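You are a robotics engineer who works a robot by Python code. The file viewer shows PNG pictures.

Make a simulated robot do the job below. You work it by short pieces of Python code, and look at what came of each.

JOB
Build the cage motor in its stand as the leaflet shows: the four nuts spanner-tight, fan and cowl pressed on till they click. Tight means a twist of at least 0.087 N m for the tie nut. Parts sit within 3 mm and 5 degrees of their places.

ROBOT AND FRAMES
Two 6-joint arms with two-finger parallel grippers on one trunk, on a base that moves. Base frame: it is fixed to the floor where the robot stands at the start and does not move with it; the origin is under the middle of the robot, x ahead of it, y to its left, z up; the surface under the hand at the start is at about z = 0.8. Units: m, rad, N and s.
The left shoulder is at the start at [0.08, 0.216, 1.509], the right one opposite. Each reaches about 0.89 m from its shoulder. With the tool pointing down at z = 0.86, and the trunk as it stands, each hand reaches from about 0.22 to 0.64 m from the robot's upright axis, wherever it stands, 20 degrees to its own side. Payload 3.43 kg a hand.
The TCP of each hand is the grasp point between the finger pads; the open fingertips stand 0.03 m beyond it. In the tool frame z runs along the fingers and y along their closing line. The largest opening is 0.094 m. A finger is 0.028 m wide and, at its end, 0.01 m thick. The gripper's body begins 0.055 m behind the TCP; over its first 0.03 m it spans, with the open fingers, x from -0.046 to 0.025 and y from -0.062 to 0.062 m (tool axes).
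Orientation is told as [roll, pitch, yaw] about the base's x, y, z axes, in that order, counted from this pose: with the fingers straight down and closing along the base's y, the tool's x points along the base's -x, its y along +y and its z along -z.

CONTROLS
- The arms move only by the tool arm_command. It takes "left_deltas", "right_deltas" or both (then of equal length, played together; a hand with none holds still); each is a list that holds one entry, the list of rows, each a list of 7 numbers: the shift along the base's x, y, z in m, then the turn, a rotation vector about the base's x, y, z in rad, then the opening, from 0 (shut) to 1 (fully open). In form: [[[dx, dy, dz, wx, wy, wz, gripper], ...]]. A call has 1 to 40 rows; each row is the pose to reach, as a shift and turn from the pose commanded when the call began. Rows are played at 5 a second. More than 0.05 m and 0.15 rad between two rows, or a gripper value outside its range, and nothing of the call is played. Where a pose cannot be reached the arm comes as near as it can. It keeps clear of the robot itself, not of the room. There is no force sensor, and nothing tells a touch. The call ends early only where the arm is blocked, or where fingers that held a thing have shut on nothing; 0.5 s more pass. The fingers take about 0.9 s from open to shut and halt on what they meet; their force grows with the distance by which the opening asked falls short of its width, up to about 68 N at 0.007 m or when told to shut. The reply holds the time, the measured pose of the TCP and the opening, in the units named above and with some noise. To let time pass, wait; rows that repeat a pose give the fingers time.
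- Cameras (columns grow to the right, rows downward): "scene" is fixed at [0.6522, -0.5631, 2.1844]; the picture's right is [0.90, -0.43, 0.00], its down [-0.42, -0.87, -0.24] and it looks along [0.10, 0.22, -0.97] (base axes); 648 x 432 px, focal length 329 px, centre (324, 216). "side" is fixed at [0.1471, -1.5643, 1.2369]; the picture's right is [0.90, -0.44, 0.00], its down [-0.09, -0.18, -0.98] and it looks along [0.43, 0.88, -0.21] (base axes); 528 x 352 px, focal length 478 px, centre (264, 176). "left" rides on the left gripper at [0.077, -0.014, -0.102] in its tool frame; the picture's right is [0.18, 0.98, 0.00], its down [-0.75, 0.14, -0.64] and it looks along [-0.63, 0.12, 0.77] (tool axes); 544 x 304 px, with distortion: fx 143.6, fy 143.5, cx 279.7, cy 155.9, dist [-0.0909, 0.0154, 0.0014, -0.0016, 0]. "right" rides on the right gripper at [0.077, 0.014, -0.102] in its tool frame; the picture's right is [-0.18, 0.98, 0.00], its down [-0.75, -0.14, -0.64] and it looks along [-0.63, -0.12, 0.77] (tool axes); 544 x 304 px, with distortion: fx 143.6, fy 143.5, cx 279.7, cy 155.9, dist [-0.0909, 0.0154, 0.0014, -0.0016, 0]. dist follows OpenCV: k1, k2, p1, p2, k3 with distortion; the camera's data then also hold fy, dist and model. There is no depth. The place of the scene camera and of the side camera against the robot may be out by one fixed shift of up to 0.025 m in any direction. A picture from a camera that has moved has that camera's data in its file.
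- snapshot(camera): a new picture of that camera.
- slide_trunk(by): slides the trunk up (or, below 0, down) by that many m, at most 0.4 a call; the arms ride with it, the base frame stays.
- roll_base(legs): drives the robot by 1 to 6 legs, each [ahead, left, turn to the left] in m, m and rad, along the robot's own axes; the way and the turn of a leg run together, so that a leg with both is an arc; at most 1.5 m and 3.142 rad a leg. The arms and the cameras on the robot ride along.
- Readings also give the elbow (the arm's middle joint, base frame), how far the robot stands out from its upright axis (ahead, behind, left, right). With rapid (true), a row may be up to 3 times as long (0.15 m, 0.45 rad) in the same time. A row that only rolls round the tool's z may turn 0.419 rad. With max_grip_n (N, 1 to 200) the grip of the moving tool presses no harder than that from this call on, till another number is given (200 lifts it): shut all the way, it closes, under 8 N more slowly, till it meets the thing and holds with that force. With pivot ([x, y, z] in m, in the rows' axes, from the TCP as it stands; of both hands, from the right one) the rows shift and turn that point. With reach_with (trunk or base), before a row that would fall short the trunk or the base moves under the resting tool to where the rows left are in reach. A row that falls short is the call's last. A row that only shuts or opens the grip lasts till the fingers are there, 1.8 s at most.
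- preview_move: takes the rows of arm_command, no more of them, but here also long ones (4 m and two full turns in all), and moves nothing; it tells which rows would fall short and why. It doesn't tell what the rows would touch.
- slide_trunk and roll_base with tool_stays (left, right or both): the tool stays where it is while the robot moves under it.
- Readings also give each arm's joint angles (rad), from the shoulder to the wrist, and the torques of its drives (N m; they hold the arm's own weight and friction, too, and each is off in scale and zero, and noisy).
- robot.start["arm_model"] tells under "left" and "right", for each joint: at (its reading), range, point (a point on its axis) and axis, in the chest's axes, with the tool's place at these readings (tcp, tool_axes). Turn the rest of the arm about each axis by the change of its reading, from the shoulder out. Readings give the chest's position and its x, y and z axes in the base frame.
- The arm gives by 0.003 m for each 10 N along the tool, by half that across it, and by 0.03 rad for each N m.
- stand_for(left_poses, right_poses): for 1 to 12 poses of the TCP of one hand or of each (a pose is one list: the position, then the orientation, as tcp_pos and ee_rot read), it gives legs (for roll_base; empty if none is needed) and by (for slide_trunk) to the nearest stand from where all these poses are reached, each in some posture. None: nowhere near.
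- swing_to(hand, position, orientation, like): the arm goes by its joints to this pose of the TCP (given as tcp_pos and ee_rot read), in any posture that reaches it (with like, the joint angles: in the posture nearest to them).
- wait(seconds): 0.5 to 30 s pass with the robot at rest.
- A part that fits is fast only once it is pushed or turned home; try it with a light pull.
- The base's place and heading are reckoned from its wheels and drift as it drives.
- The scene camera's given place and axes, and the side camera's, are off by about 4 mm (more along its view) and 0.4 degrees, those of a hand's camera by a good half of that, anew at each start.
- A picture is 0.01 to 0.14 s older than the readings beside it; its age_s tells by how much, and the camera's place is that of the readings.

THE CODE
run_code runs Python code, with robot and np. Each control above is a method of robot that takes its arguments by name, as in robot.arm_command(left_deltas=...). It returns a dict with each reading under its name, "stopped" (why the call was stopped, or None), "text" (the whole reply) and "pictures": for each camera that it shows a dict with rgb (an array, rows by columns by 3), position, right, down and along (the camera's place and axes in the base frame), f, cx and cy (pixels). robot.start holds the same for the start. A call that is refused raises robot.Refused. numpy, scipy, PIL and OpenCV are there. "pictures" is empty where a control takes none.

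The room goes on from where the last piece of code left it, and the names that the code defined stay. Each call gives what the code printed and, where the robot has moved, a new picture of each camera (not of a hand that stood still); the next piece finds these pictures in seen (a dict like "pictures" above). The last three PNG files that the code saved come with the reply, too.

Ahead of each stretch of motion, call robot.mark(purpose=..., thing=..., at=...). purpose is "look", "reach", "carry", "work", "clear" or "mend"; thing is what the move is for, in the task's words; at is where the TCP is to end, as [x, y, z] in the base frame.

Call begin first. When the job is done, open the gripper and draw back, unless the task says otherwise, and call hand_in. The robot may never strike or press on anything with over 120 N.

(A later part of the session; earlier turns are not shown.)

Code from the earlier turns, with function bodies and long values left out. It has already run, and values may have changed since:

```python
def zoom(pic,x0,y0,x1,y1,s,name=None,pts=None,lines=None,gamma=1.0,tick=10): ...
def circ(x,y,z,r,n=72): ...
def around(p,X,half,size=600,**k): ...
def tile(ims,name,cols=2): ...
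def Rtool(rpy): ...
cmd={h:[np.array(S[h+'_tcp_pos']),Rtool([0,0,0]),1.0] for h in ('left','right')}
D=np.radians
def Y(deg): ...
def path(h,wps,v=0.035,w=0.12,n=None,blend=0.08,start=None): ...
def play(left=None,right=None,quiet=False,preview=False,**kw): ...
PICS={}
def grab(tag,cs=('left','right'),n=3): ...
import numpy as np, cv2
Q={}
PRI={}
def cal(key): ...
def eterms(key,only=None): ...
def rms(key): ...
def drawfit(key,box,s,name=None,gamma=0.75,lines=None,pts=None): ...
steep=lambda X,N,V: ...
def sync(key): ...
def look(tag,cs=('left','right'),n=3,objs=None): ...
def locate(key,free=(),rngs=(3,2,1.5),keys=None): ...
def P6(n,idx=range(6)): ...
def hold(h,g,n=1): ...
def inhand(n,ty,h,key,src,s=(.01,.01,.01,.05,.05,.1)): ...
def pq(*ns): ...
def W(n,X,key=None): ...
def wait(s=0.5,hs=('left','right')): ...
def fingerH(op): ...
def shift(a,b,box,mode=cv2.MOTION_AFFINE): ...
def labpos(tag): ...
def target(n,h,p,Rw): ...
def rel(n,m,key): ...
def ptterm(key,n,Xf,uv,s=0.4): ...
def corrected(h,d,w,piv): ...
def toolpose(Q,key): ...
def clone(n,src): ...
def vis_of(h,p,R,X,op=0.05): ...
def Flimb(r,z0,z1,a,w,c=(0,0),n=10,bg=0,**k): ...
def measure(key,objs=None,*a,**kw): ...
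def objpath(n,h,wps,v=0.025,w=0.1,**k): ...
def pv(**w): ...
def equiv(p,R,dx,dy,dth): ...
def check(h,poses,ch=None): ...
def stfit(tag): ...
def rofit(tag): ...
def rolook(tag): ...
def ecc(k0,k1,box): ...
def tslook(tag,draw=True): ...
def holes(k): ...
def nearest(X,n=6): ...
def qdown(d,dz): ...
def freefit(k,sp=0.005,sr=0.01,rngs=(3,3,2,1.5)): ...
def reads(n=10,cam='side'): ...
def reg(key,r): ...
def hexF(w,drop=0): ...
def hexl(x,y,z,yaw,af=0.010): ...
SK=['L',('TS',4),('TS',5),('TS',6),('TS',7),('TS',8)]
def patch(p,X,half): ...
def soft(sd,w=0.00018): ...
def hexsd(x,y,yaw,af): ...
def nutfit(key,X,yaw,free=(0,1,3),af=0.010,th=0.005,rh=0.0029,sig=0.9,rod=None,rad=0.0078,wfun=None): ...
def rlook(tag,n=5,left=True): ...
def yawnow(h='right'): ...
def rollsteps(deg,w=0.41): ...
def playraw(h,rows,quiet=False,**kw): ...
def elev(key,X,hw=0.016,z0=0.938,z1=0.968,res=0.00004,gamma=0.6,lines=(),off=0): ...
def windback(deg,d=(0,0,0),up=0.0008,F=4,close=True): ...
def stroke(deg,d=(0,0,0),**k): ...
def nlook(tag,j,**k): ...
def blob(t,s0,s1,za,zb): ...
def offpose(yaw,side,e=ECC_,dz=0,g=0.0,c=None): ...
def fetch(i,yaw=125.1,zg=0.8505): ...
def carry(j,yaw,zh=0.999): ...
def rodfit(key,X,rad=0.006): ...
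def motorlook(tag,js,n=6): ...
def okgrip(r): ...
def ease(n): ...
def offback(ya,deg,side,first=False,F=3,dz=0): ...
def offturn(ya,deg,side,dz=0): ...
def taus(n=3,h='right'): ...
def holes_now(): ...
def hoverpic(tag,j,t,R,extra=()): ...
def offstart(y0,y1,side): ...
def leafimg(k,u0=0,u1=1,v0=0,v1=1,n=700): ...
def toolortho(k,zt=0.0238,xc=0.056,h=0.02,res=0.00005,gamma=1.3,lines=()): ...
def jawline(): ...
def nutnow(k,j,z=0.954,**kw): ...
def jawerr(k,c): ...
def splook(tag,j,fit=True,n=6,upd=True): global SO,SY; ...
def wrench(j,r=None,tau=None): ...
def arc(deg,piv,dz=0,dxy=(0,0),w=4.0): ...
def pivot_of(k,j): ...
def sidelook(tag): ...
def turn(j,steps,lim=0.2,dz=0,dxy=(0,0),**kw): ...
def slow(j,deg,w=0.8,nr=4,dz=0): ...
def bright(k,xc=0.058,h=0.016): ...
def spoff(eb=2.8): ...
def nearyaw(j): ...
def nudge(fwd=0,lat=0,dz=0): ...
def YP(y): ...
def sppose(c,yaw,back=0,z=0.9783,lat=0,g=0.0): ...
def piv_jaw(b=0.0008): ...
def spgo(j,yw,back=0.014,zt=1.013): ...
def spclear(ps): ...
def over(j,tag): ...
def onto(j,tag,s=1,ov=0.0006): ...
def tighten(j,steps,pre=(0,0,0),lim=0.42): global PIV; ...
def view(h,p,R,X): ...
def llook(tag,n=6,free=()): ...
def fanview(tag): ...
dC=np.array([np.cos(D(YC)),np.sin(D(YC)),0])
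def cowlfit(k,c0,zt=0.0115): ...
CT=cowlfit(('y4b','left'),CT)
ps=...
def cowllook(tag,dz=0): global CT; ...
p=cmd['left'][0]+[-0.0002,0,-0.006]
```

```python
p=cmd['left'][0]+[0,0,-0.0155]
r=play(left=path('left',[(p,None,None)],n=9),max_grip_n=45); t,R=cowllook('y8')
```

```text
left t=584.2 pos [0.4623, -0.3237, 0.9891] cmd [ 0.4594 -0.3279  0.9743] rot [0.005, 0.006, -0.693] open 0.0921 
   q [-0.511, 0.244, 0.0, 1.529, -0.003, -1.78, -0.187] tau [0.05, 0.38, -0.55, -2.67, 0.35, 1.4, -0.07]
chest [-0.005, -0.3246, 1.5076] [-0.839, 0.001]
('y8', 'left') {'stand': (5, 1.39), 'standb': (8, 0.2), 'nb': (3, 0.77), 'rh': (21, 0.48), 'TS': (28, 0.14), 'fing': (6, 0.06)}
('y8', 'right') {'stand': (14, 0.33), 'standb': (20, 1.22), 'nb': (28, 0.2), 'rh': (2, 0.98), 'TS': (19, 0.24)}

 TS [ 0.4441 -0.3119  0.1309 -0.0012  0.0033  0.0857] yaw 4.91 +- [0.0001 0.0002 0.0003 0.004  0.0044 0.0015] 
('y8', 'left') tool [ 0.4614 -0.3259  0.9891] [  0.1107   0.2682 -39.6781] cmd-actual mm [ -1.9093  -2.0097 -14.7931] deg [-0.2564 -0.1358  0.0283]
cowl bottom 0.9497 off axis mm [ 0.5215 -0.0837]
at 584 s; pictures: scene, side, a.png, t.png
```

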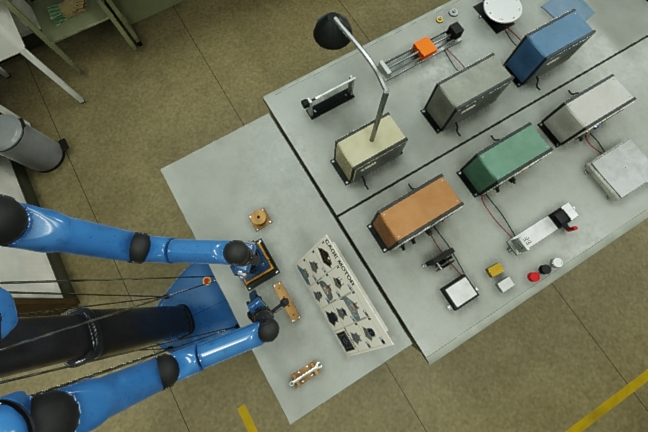

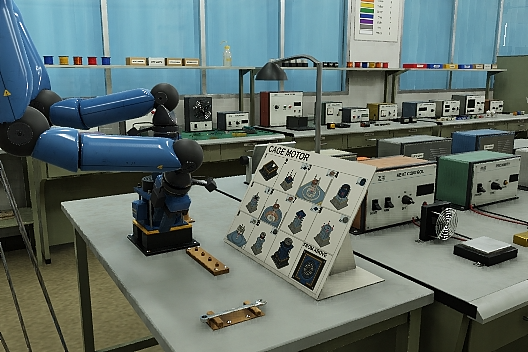

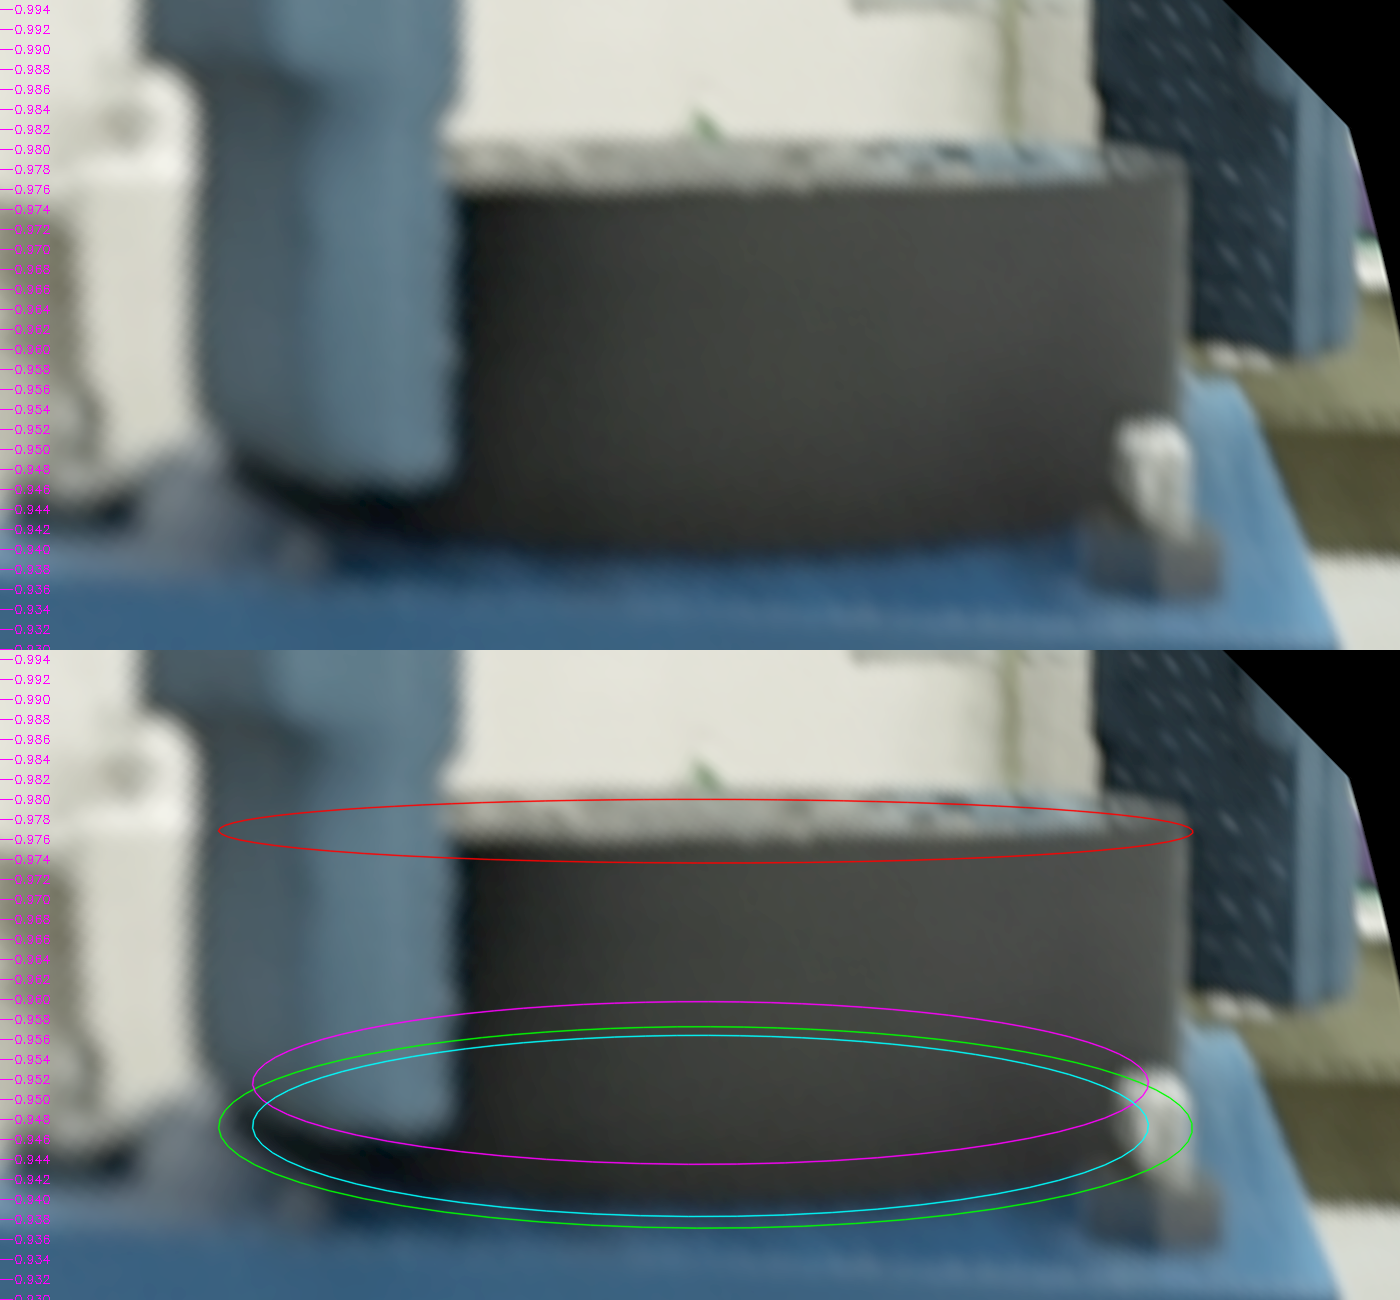

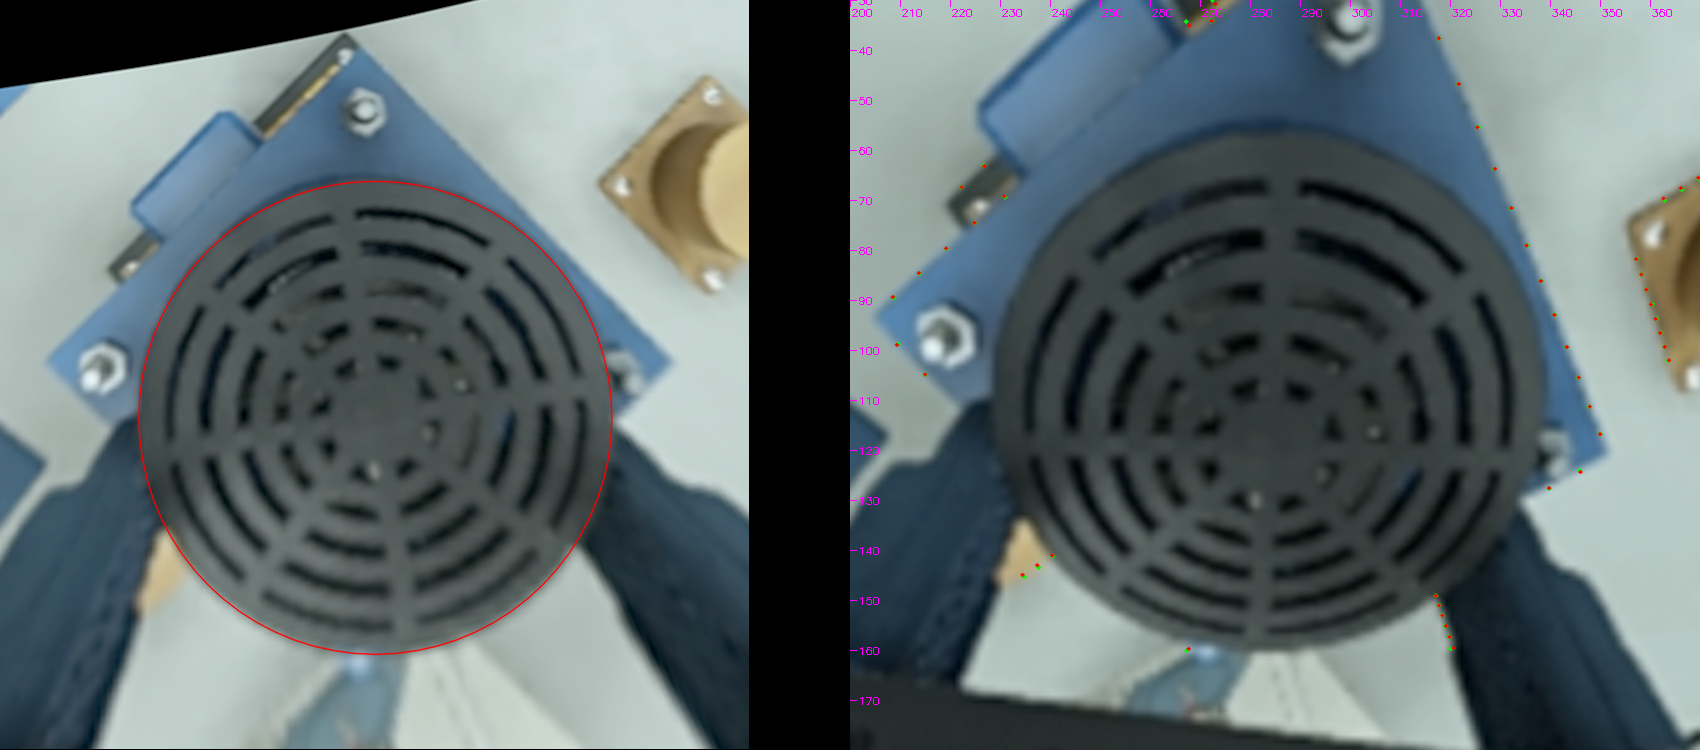

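```python
p=cmd['left'][0].copy(); p[2]=0.9942
r=play(left=path('left',[(p,None,None)],n=7)); t,R=cowllook('y9')
```

```text
left t=585.9 pos [0.4623, -0.3237, 0.9891] cmd [ 0.4594 -0.3279  0.9942] rot [0.003, 0.005, -0.693] open 0.092 
   q [-0.515, 0.23, 0.0, 1.555, -0.003, -1.789, -0.183] tau [2.28, 15.17, -0.7, 9.36, -0.42, -0.38, -0.21]
chest [0.0006, -0.327, 1.5081] [-0.839, 0.001]
('y9', 'left') {'stand': (5, 1.34), 'standb': (8, 0.26), 'nb': (3, 0.31), 'rh': (21, 0.44), 'TS': (28, 0.18), 'fing': (6, 0.07)}
('y9', 'right') {'stand': (15, 0.2), 'standb': (21, 1.26), 'nb': (28, 0.28), 'rh': (2, 1.32), 'TS': (19, 0.21)}

 TS [ 0.4441 -0.312   0.1309 -0.0012  0.0033  0.0869] yaw 4.98 +- [0.0001 0.0002 0.0003 0.004  0.0044 0.0016] 
('y9', 'left') tool [ 0.4613 -0.326   0.9891] [  0.0451   0.1859 -39.6789] cmd-actual mm [-1.8857 -1.9757  5.1207] deg [-0.1534 -0.1143  0.029 ]
cowl bottom 0.9496 off axis mm [ 0.5528 -0.1357]
at 586 s; pictures: scene, right, side, a.png, t.png
```

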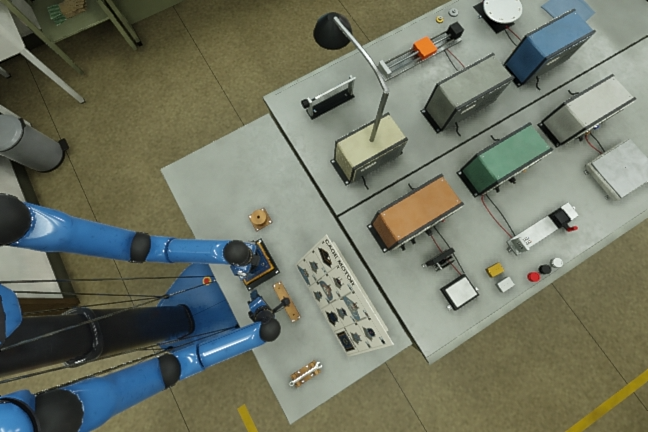

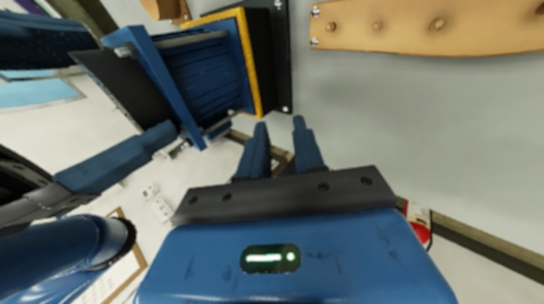

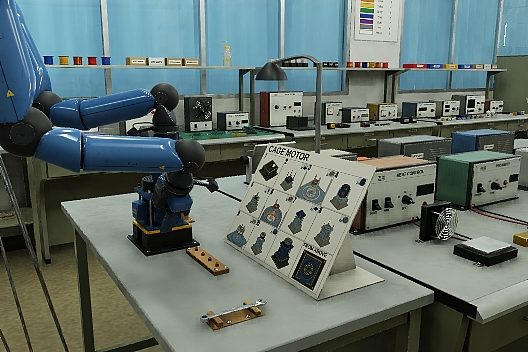

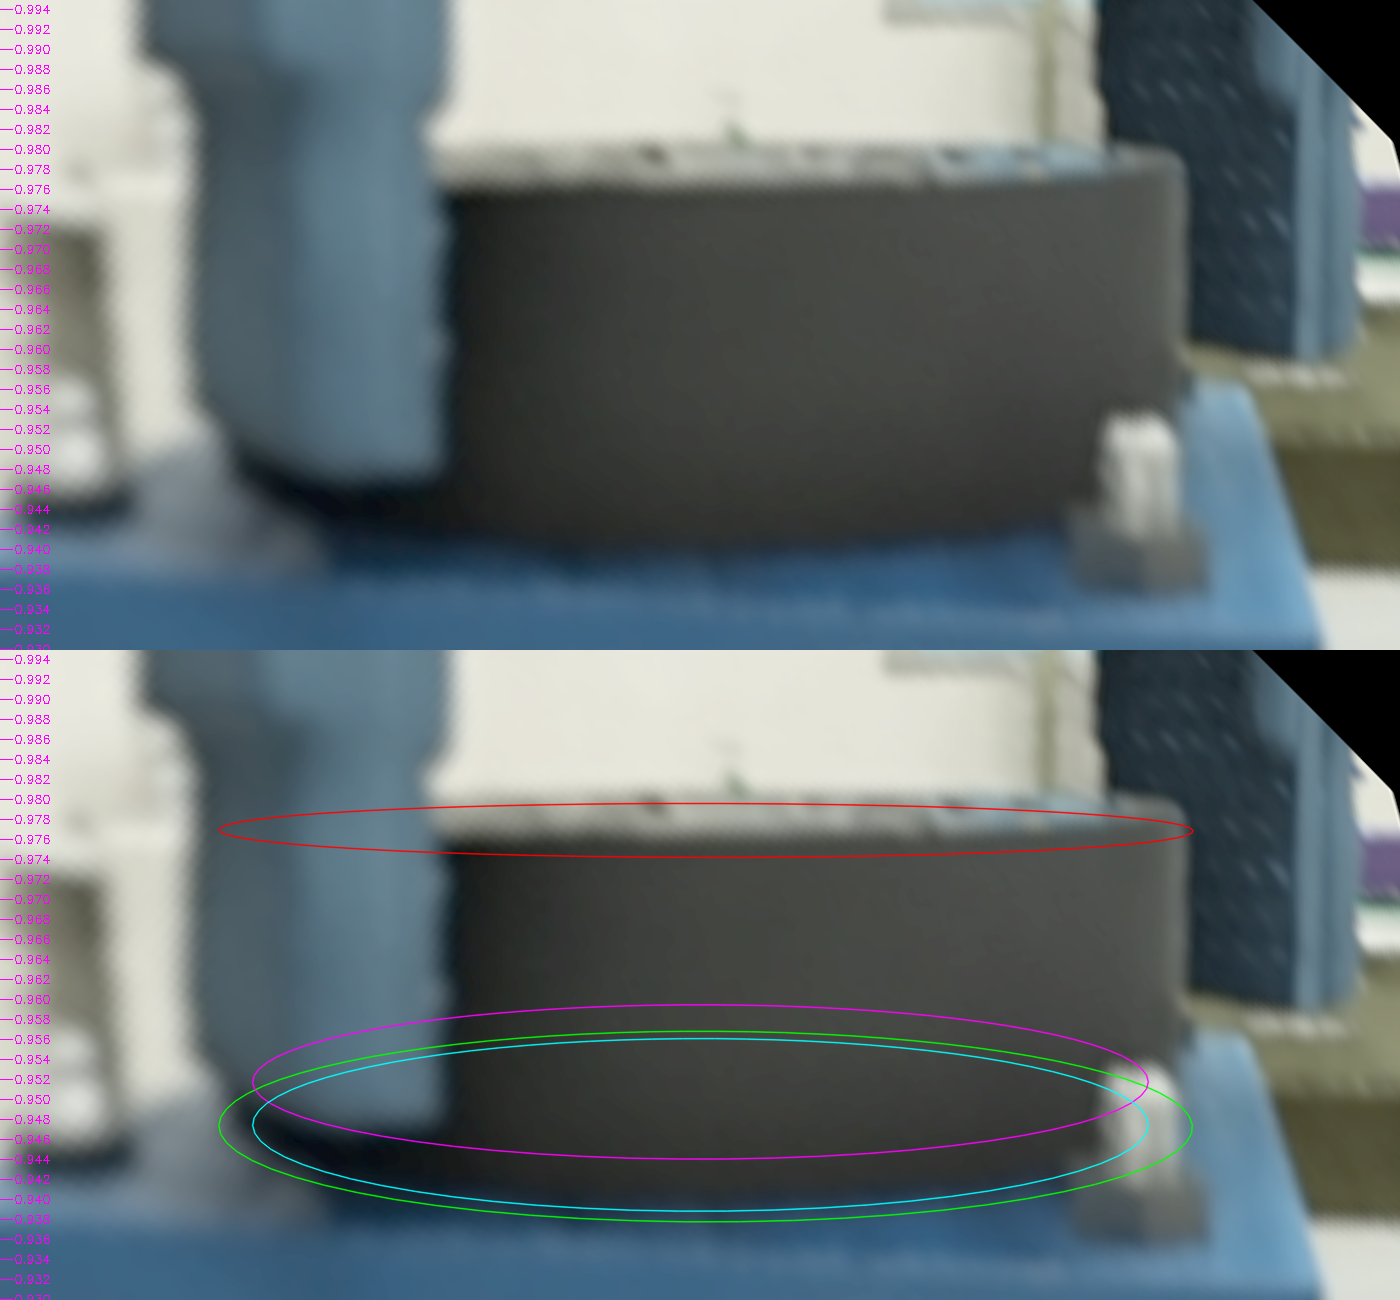

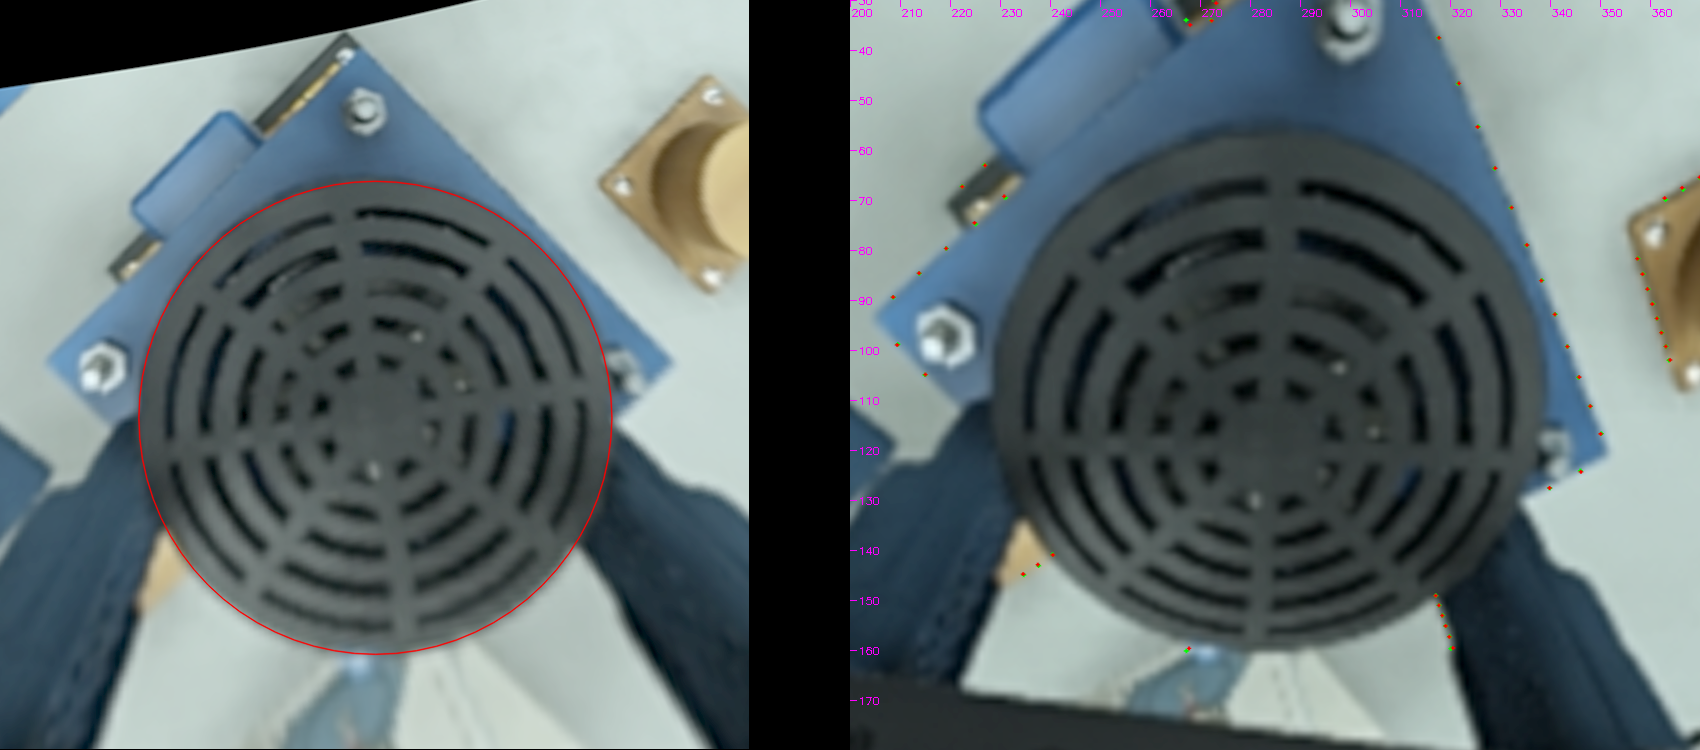

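```python
p=cmd['left'][0]+[0.0009,-0.0005,0]; p[2]=0.9911; pe=np.array([0.45,-0.11,1.03])
robot.mark(purpose='clear',thing='cowl',at=[float(x) for x in pe])
r=play(left=[(p,cmd['left'][1],0.0),(p,cmd['left'][1],1.0)])
R1=cmd['left'][1]; A=[(p+0.003*dC+[0,0,0.001],R1,1.0),(p+0.008*dC+[0,0,0.006],R1,1.0),(p+0.012*dC+[0,0,0.017],R1,1.0),(p+0.013*dC+[0,0,0.031],R1,1.0)]
ps=A+path('left',[(A[-1][0]+[-0.002,0.025,0.011],None,None),(pe,Y(-20),None)],v=0.026,start=A[-1])
if r['left_opening']>0.0933 and check('left',ps):
    r=play(left=ps); look('z1',('left','right'),8); kl,kr=('z1','left'),('z1','right')
    for k in (kl,kr): PICS[k]['skip']=SK+['S']
    for i,s in enumerate((.001,.001,.0004,.006,.006,.012)): PRI['TS'+str(i)]=(Q['TS'+str(i)],s)
    locate(None,keys=[kl,kr],free=P6('TS'),rngs=(3,2,1.5)); pq('TS'); pq('stand'); c=np.array([Q['TS0'],Q['TS1']])
    tile([elev(kr,c,hw=0.1,z0=0.77,z1=1.0,res=0.00025,gamma=0.6),around(cal(kl),np.r_[c,0.92],110,920,gamma=0.65)],'a.png',2)
    tile([elev(kr,c,hw=0.075,z0=0.93,z1=0.99,res=0.0001,gamma=0.6,lines=L) for L in ([],[circ(*c,0.9502,0.0473),circ(*c,0.9785,0.0473)])],'t.png',1)
```

```text
left t=586.9 pos [0.4609, -0.3233, 0.9893] cmd [ 0.4603 -0.3284  0.9911] rot [0.003, -0.001, -0.692] open 0.0942 
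   q [-0.513, 0.232, 0.0, 1.55, -0.002, -1.78, -0.185] tau [0.94, 12.16, -0.14, 6.62, -0.36, 0.18, 0.05]
chest [-0.0013, -0.3261, 1.5083] [-0.839, 0.001]
left rows 15 max err 0.0 min margin 0.05 at 13 min elbow 1.53 last q [-0.0052  0.0706  0.      1.8864 -0.0001 -1.9571 -0.3481]
left t=590.5 pos [0.4494, -0.1037, 1.0284] cmd [ 0.45 -0.11  1.03] rot [-0.002, -0.002, -0.356] open 0.0942 
   q [0.012, 0.072, 0.0, 1.883, 0.002, -1.953, -0.37] tau [0.7, 8.8, -0.26, 5.92, -0.39, 0.12, 0.14]
chest [-0.0012, -0.3259, 1.5082] [-0.839, 0.001]
('z1', 'left') {'stand': (7, 0.15), 'standb': (22, 0.13), 'rh': (19, 0.42), 'TS': (9, 0.14), 'fing': (26, 0.17)}
('z1', 'right') {'stand': (15, 0.27), 'standb': (21, 1.16), 'nb': (28, 0.3), 'rh': (2, 0.95), 'TS': (21, 0.32)}

 TS [ 0.4442 -0.3121  0.1303  0.0012 -0.0017  0.0868] yaw 4.97 +- [0.0002 0.001  0.0003 0.0045 0.0046 0.0026] 

 stand [ 0.4437 -0.3121  0.     -0.      0.      0.0916] yaw 5.25 +- [0.0003 0.0002 0.     0.     0.     0.0013]
at 590 s; pictures: scene, left, side, a.png, t.png
```

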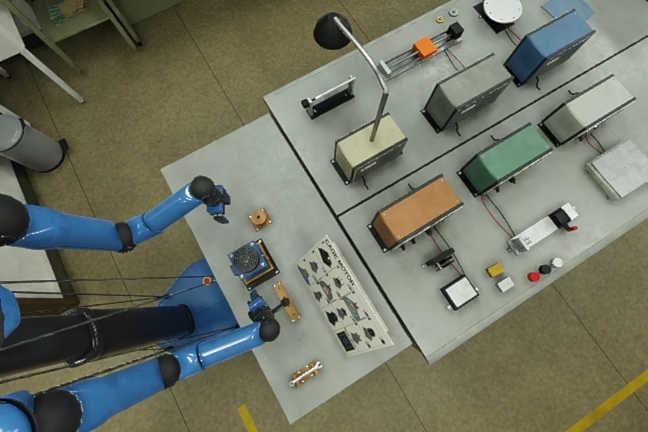

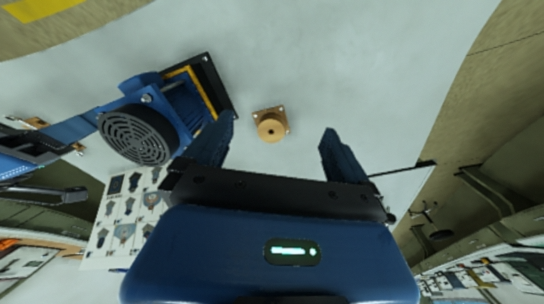

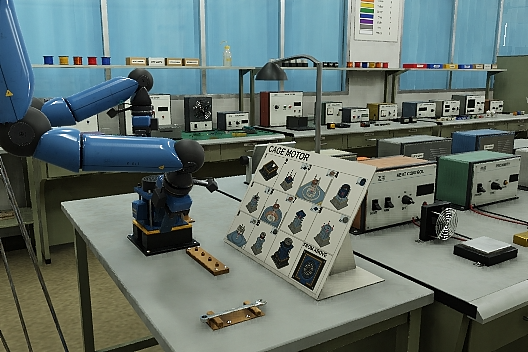

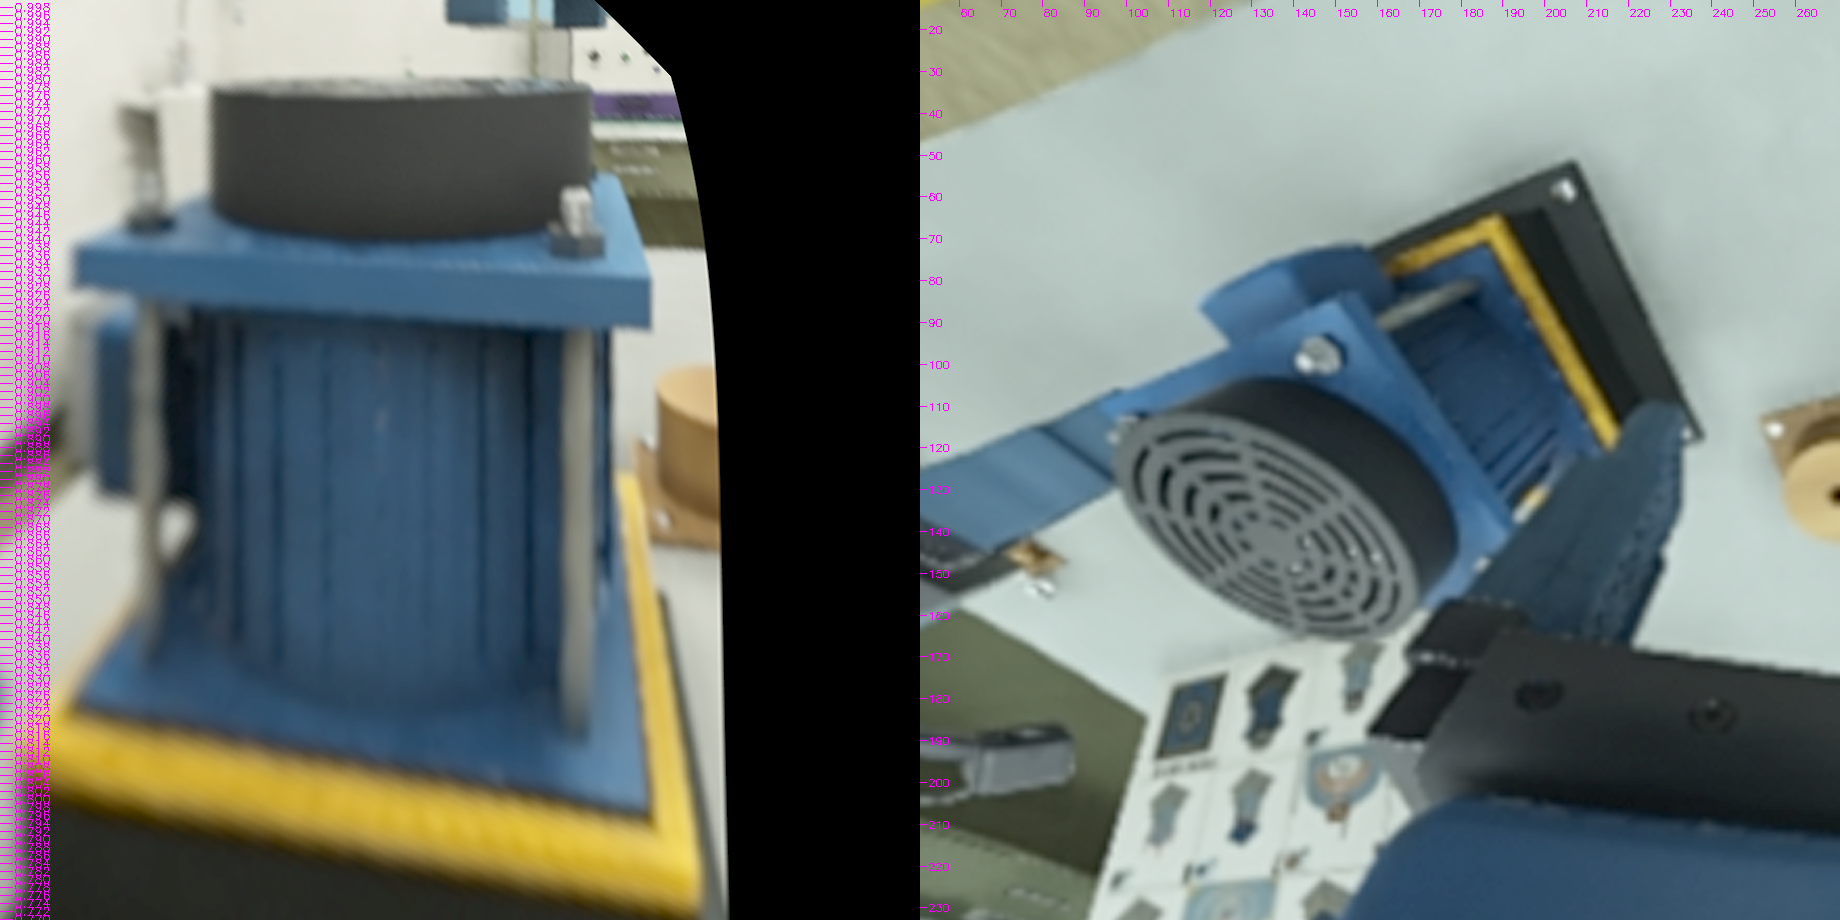

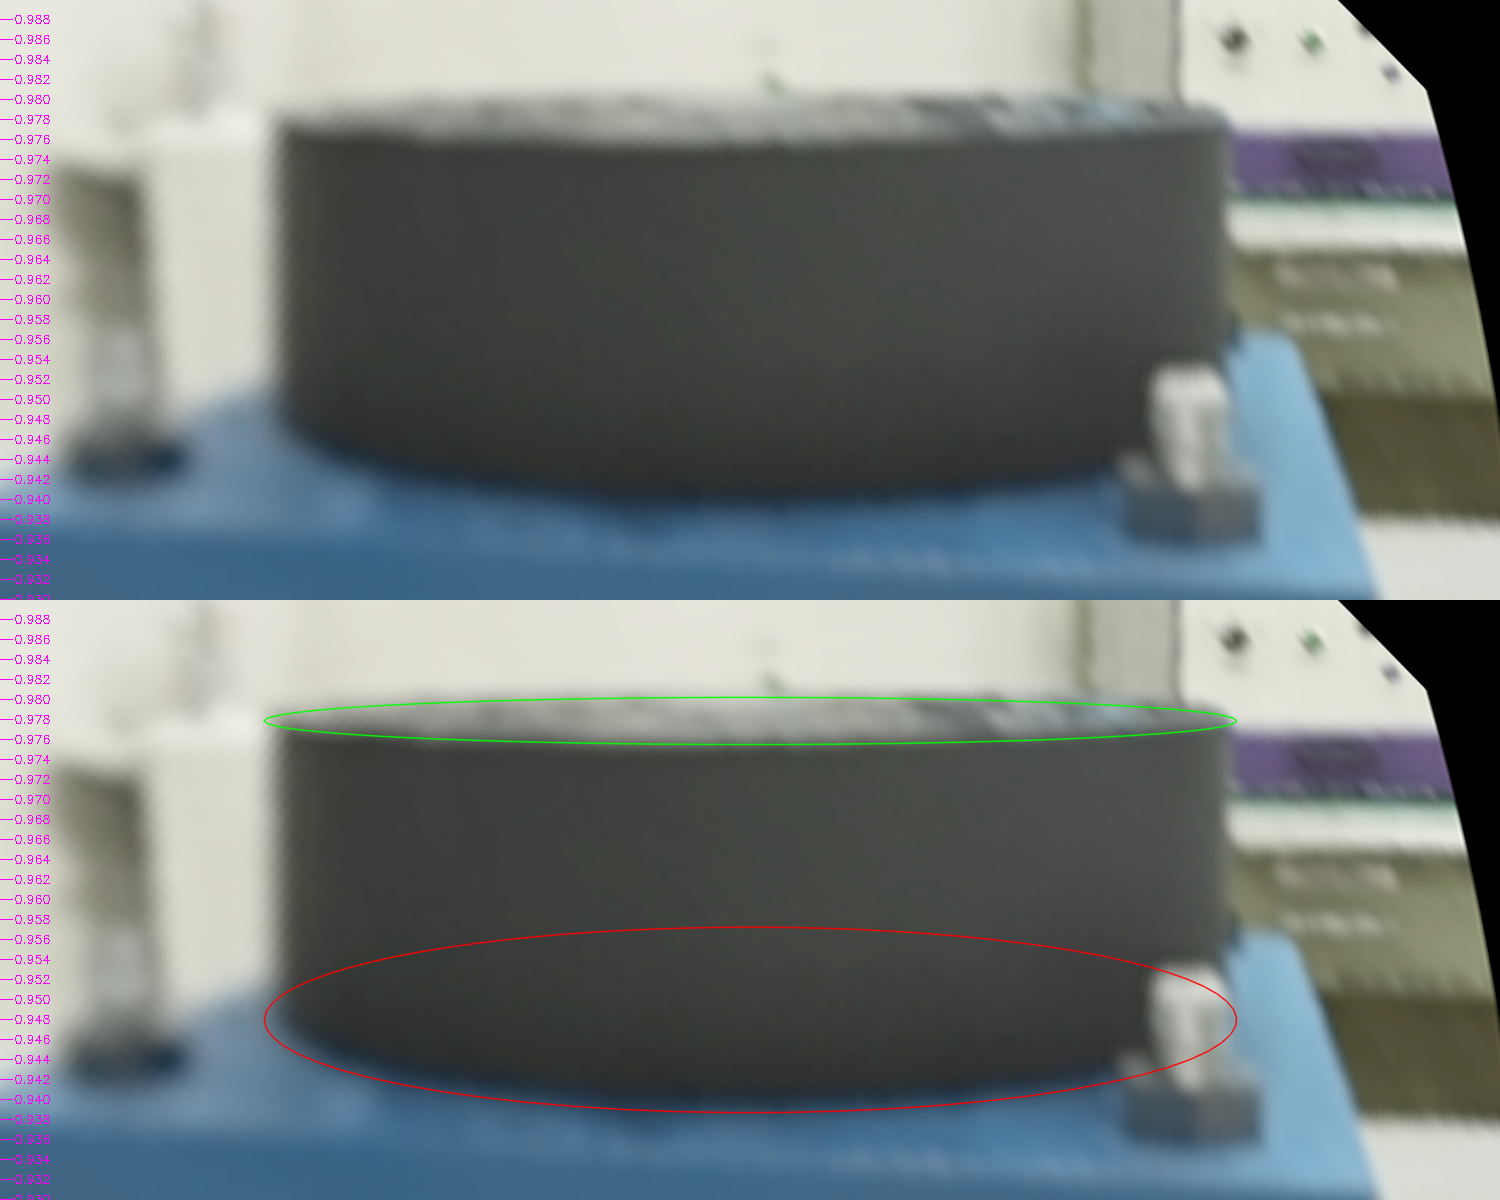

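```python
pe=np.array([0.41,-0.60,1.0]); ps=path('right',[(pe,Rtool([D(-12),0,D(-168)]),1.0)],v=0.026)
if check('right',ps):
    robot.mark(purpose='clear',thing='cage motor',at=[float(x) for x in pe]); r=play(right=ps)
grab('z2',('side','scene'),10)
tile([zoom(PICS['z2','side'],215,140,385,305,6,gamma=0.8),zoom(PICS['z2','side'],100,160,280,340,5.5,gamma=0.8)],'a.png')
tile([zoom(PICS['s','scene'],150,100,450,430,3),zoom(PICS['z2','scene'],150,100,450,430,3)],'t.png')
```

```text
right rows 9 max err 0.0 min margin 0.054 at 8 min elbow 1.46 last q [ 0.2944  0.0009  0.      1.8568  0.1981 -1.9526  2.7073]
right t=592.7 pos [0.4104, -0.5899, 1.0039] cmd [ 0.41 -0.6   1.  ] rot [-0.206, 0.002, -2.926] open 0.094 
   q [0.269, 0.0, 0.0, 1.871, 0.197, -1.96, 2.728] tau [-0.3, 9.88, 0.47, 9.35, 0.26, -0.23, 0.0]
chest [-0.0012, -0.3258, 1.5082] [-0.839, 0.001]
at 593 s; pictures: scene, right, side, t.png
```

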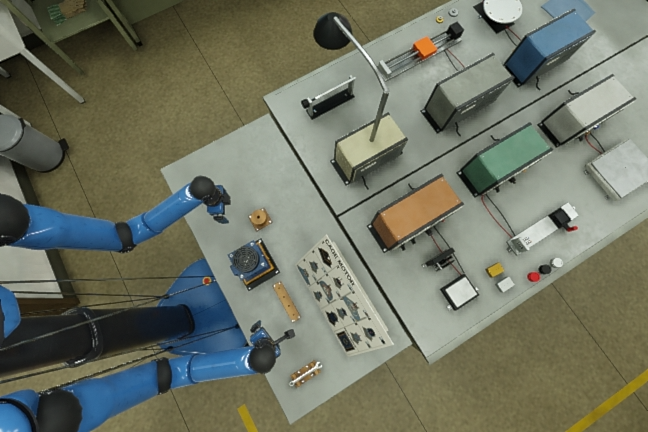

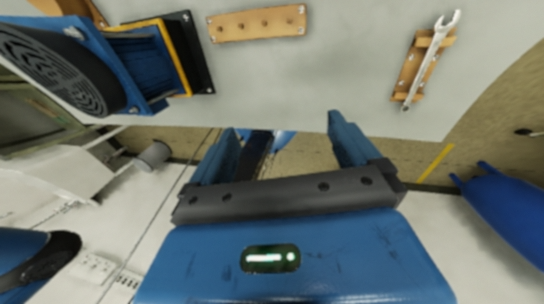

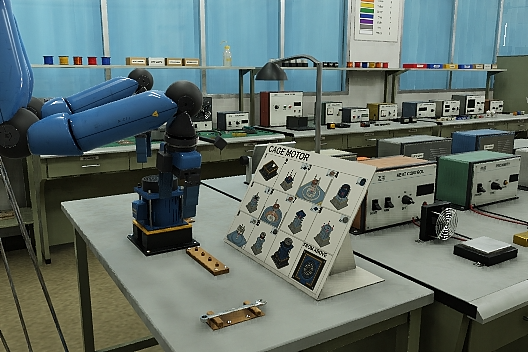

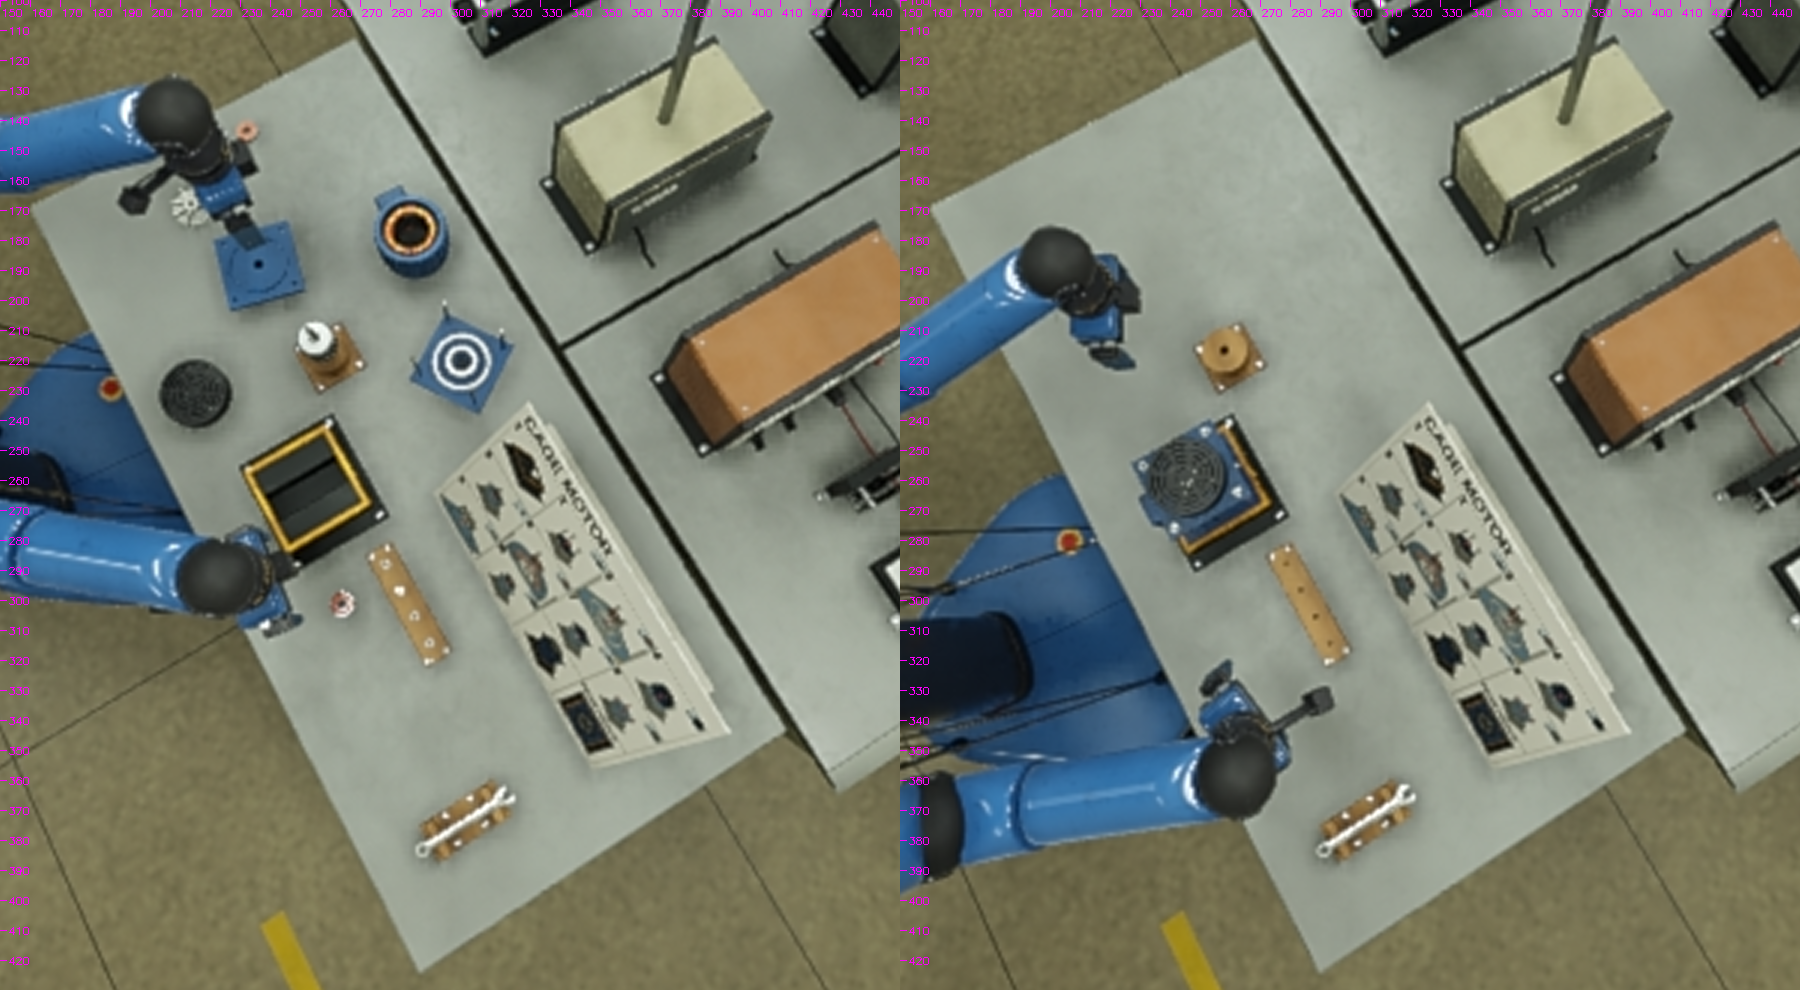

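Request:
hand_in()

```text
Handed in.
```

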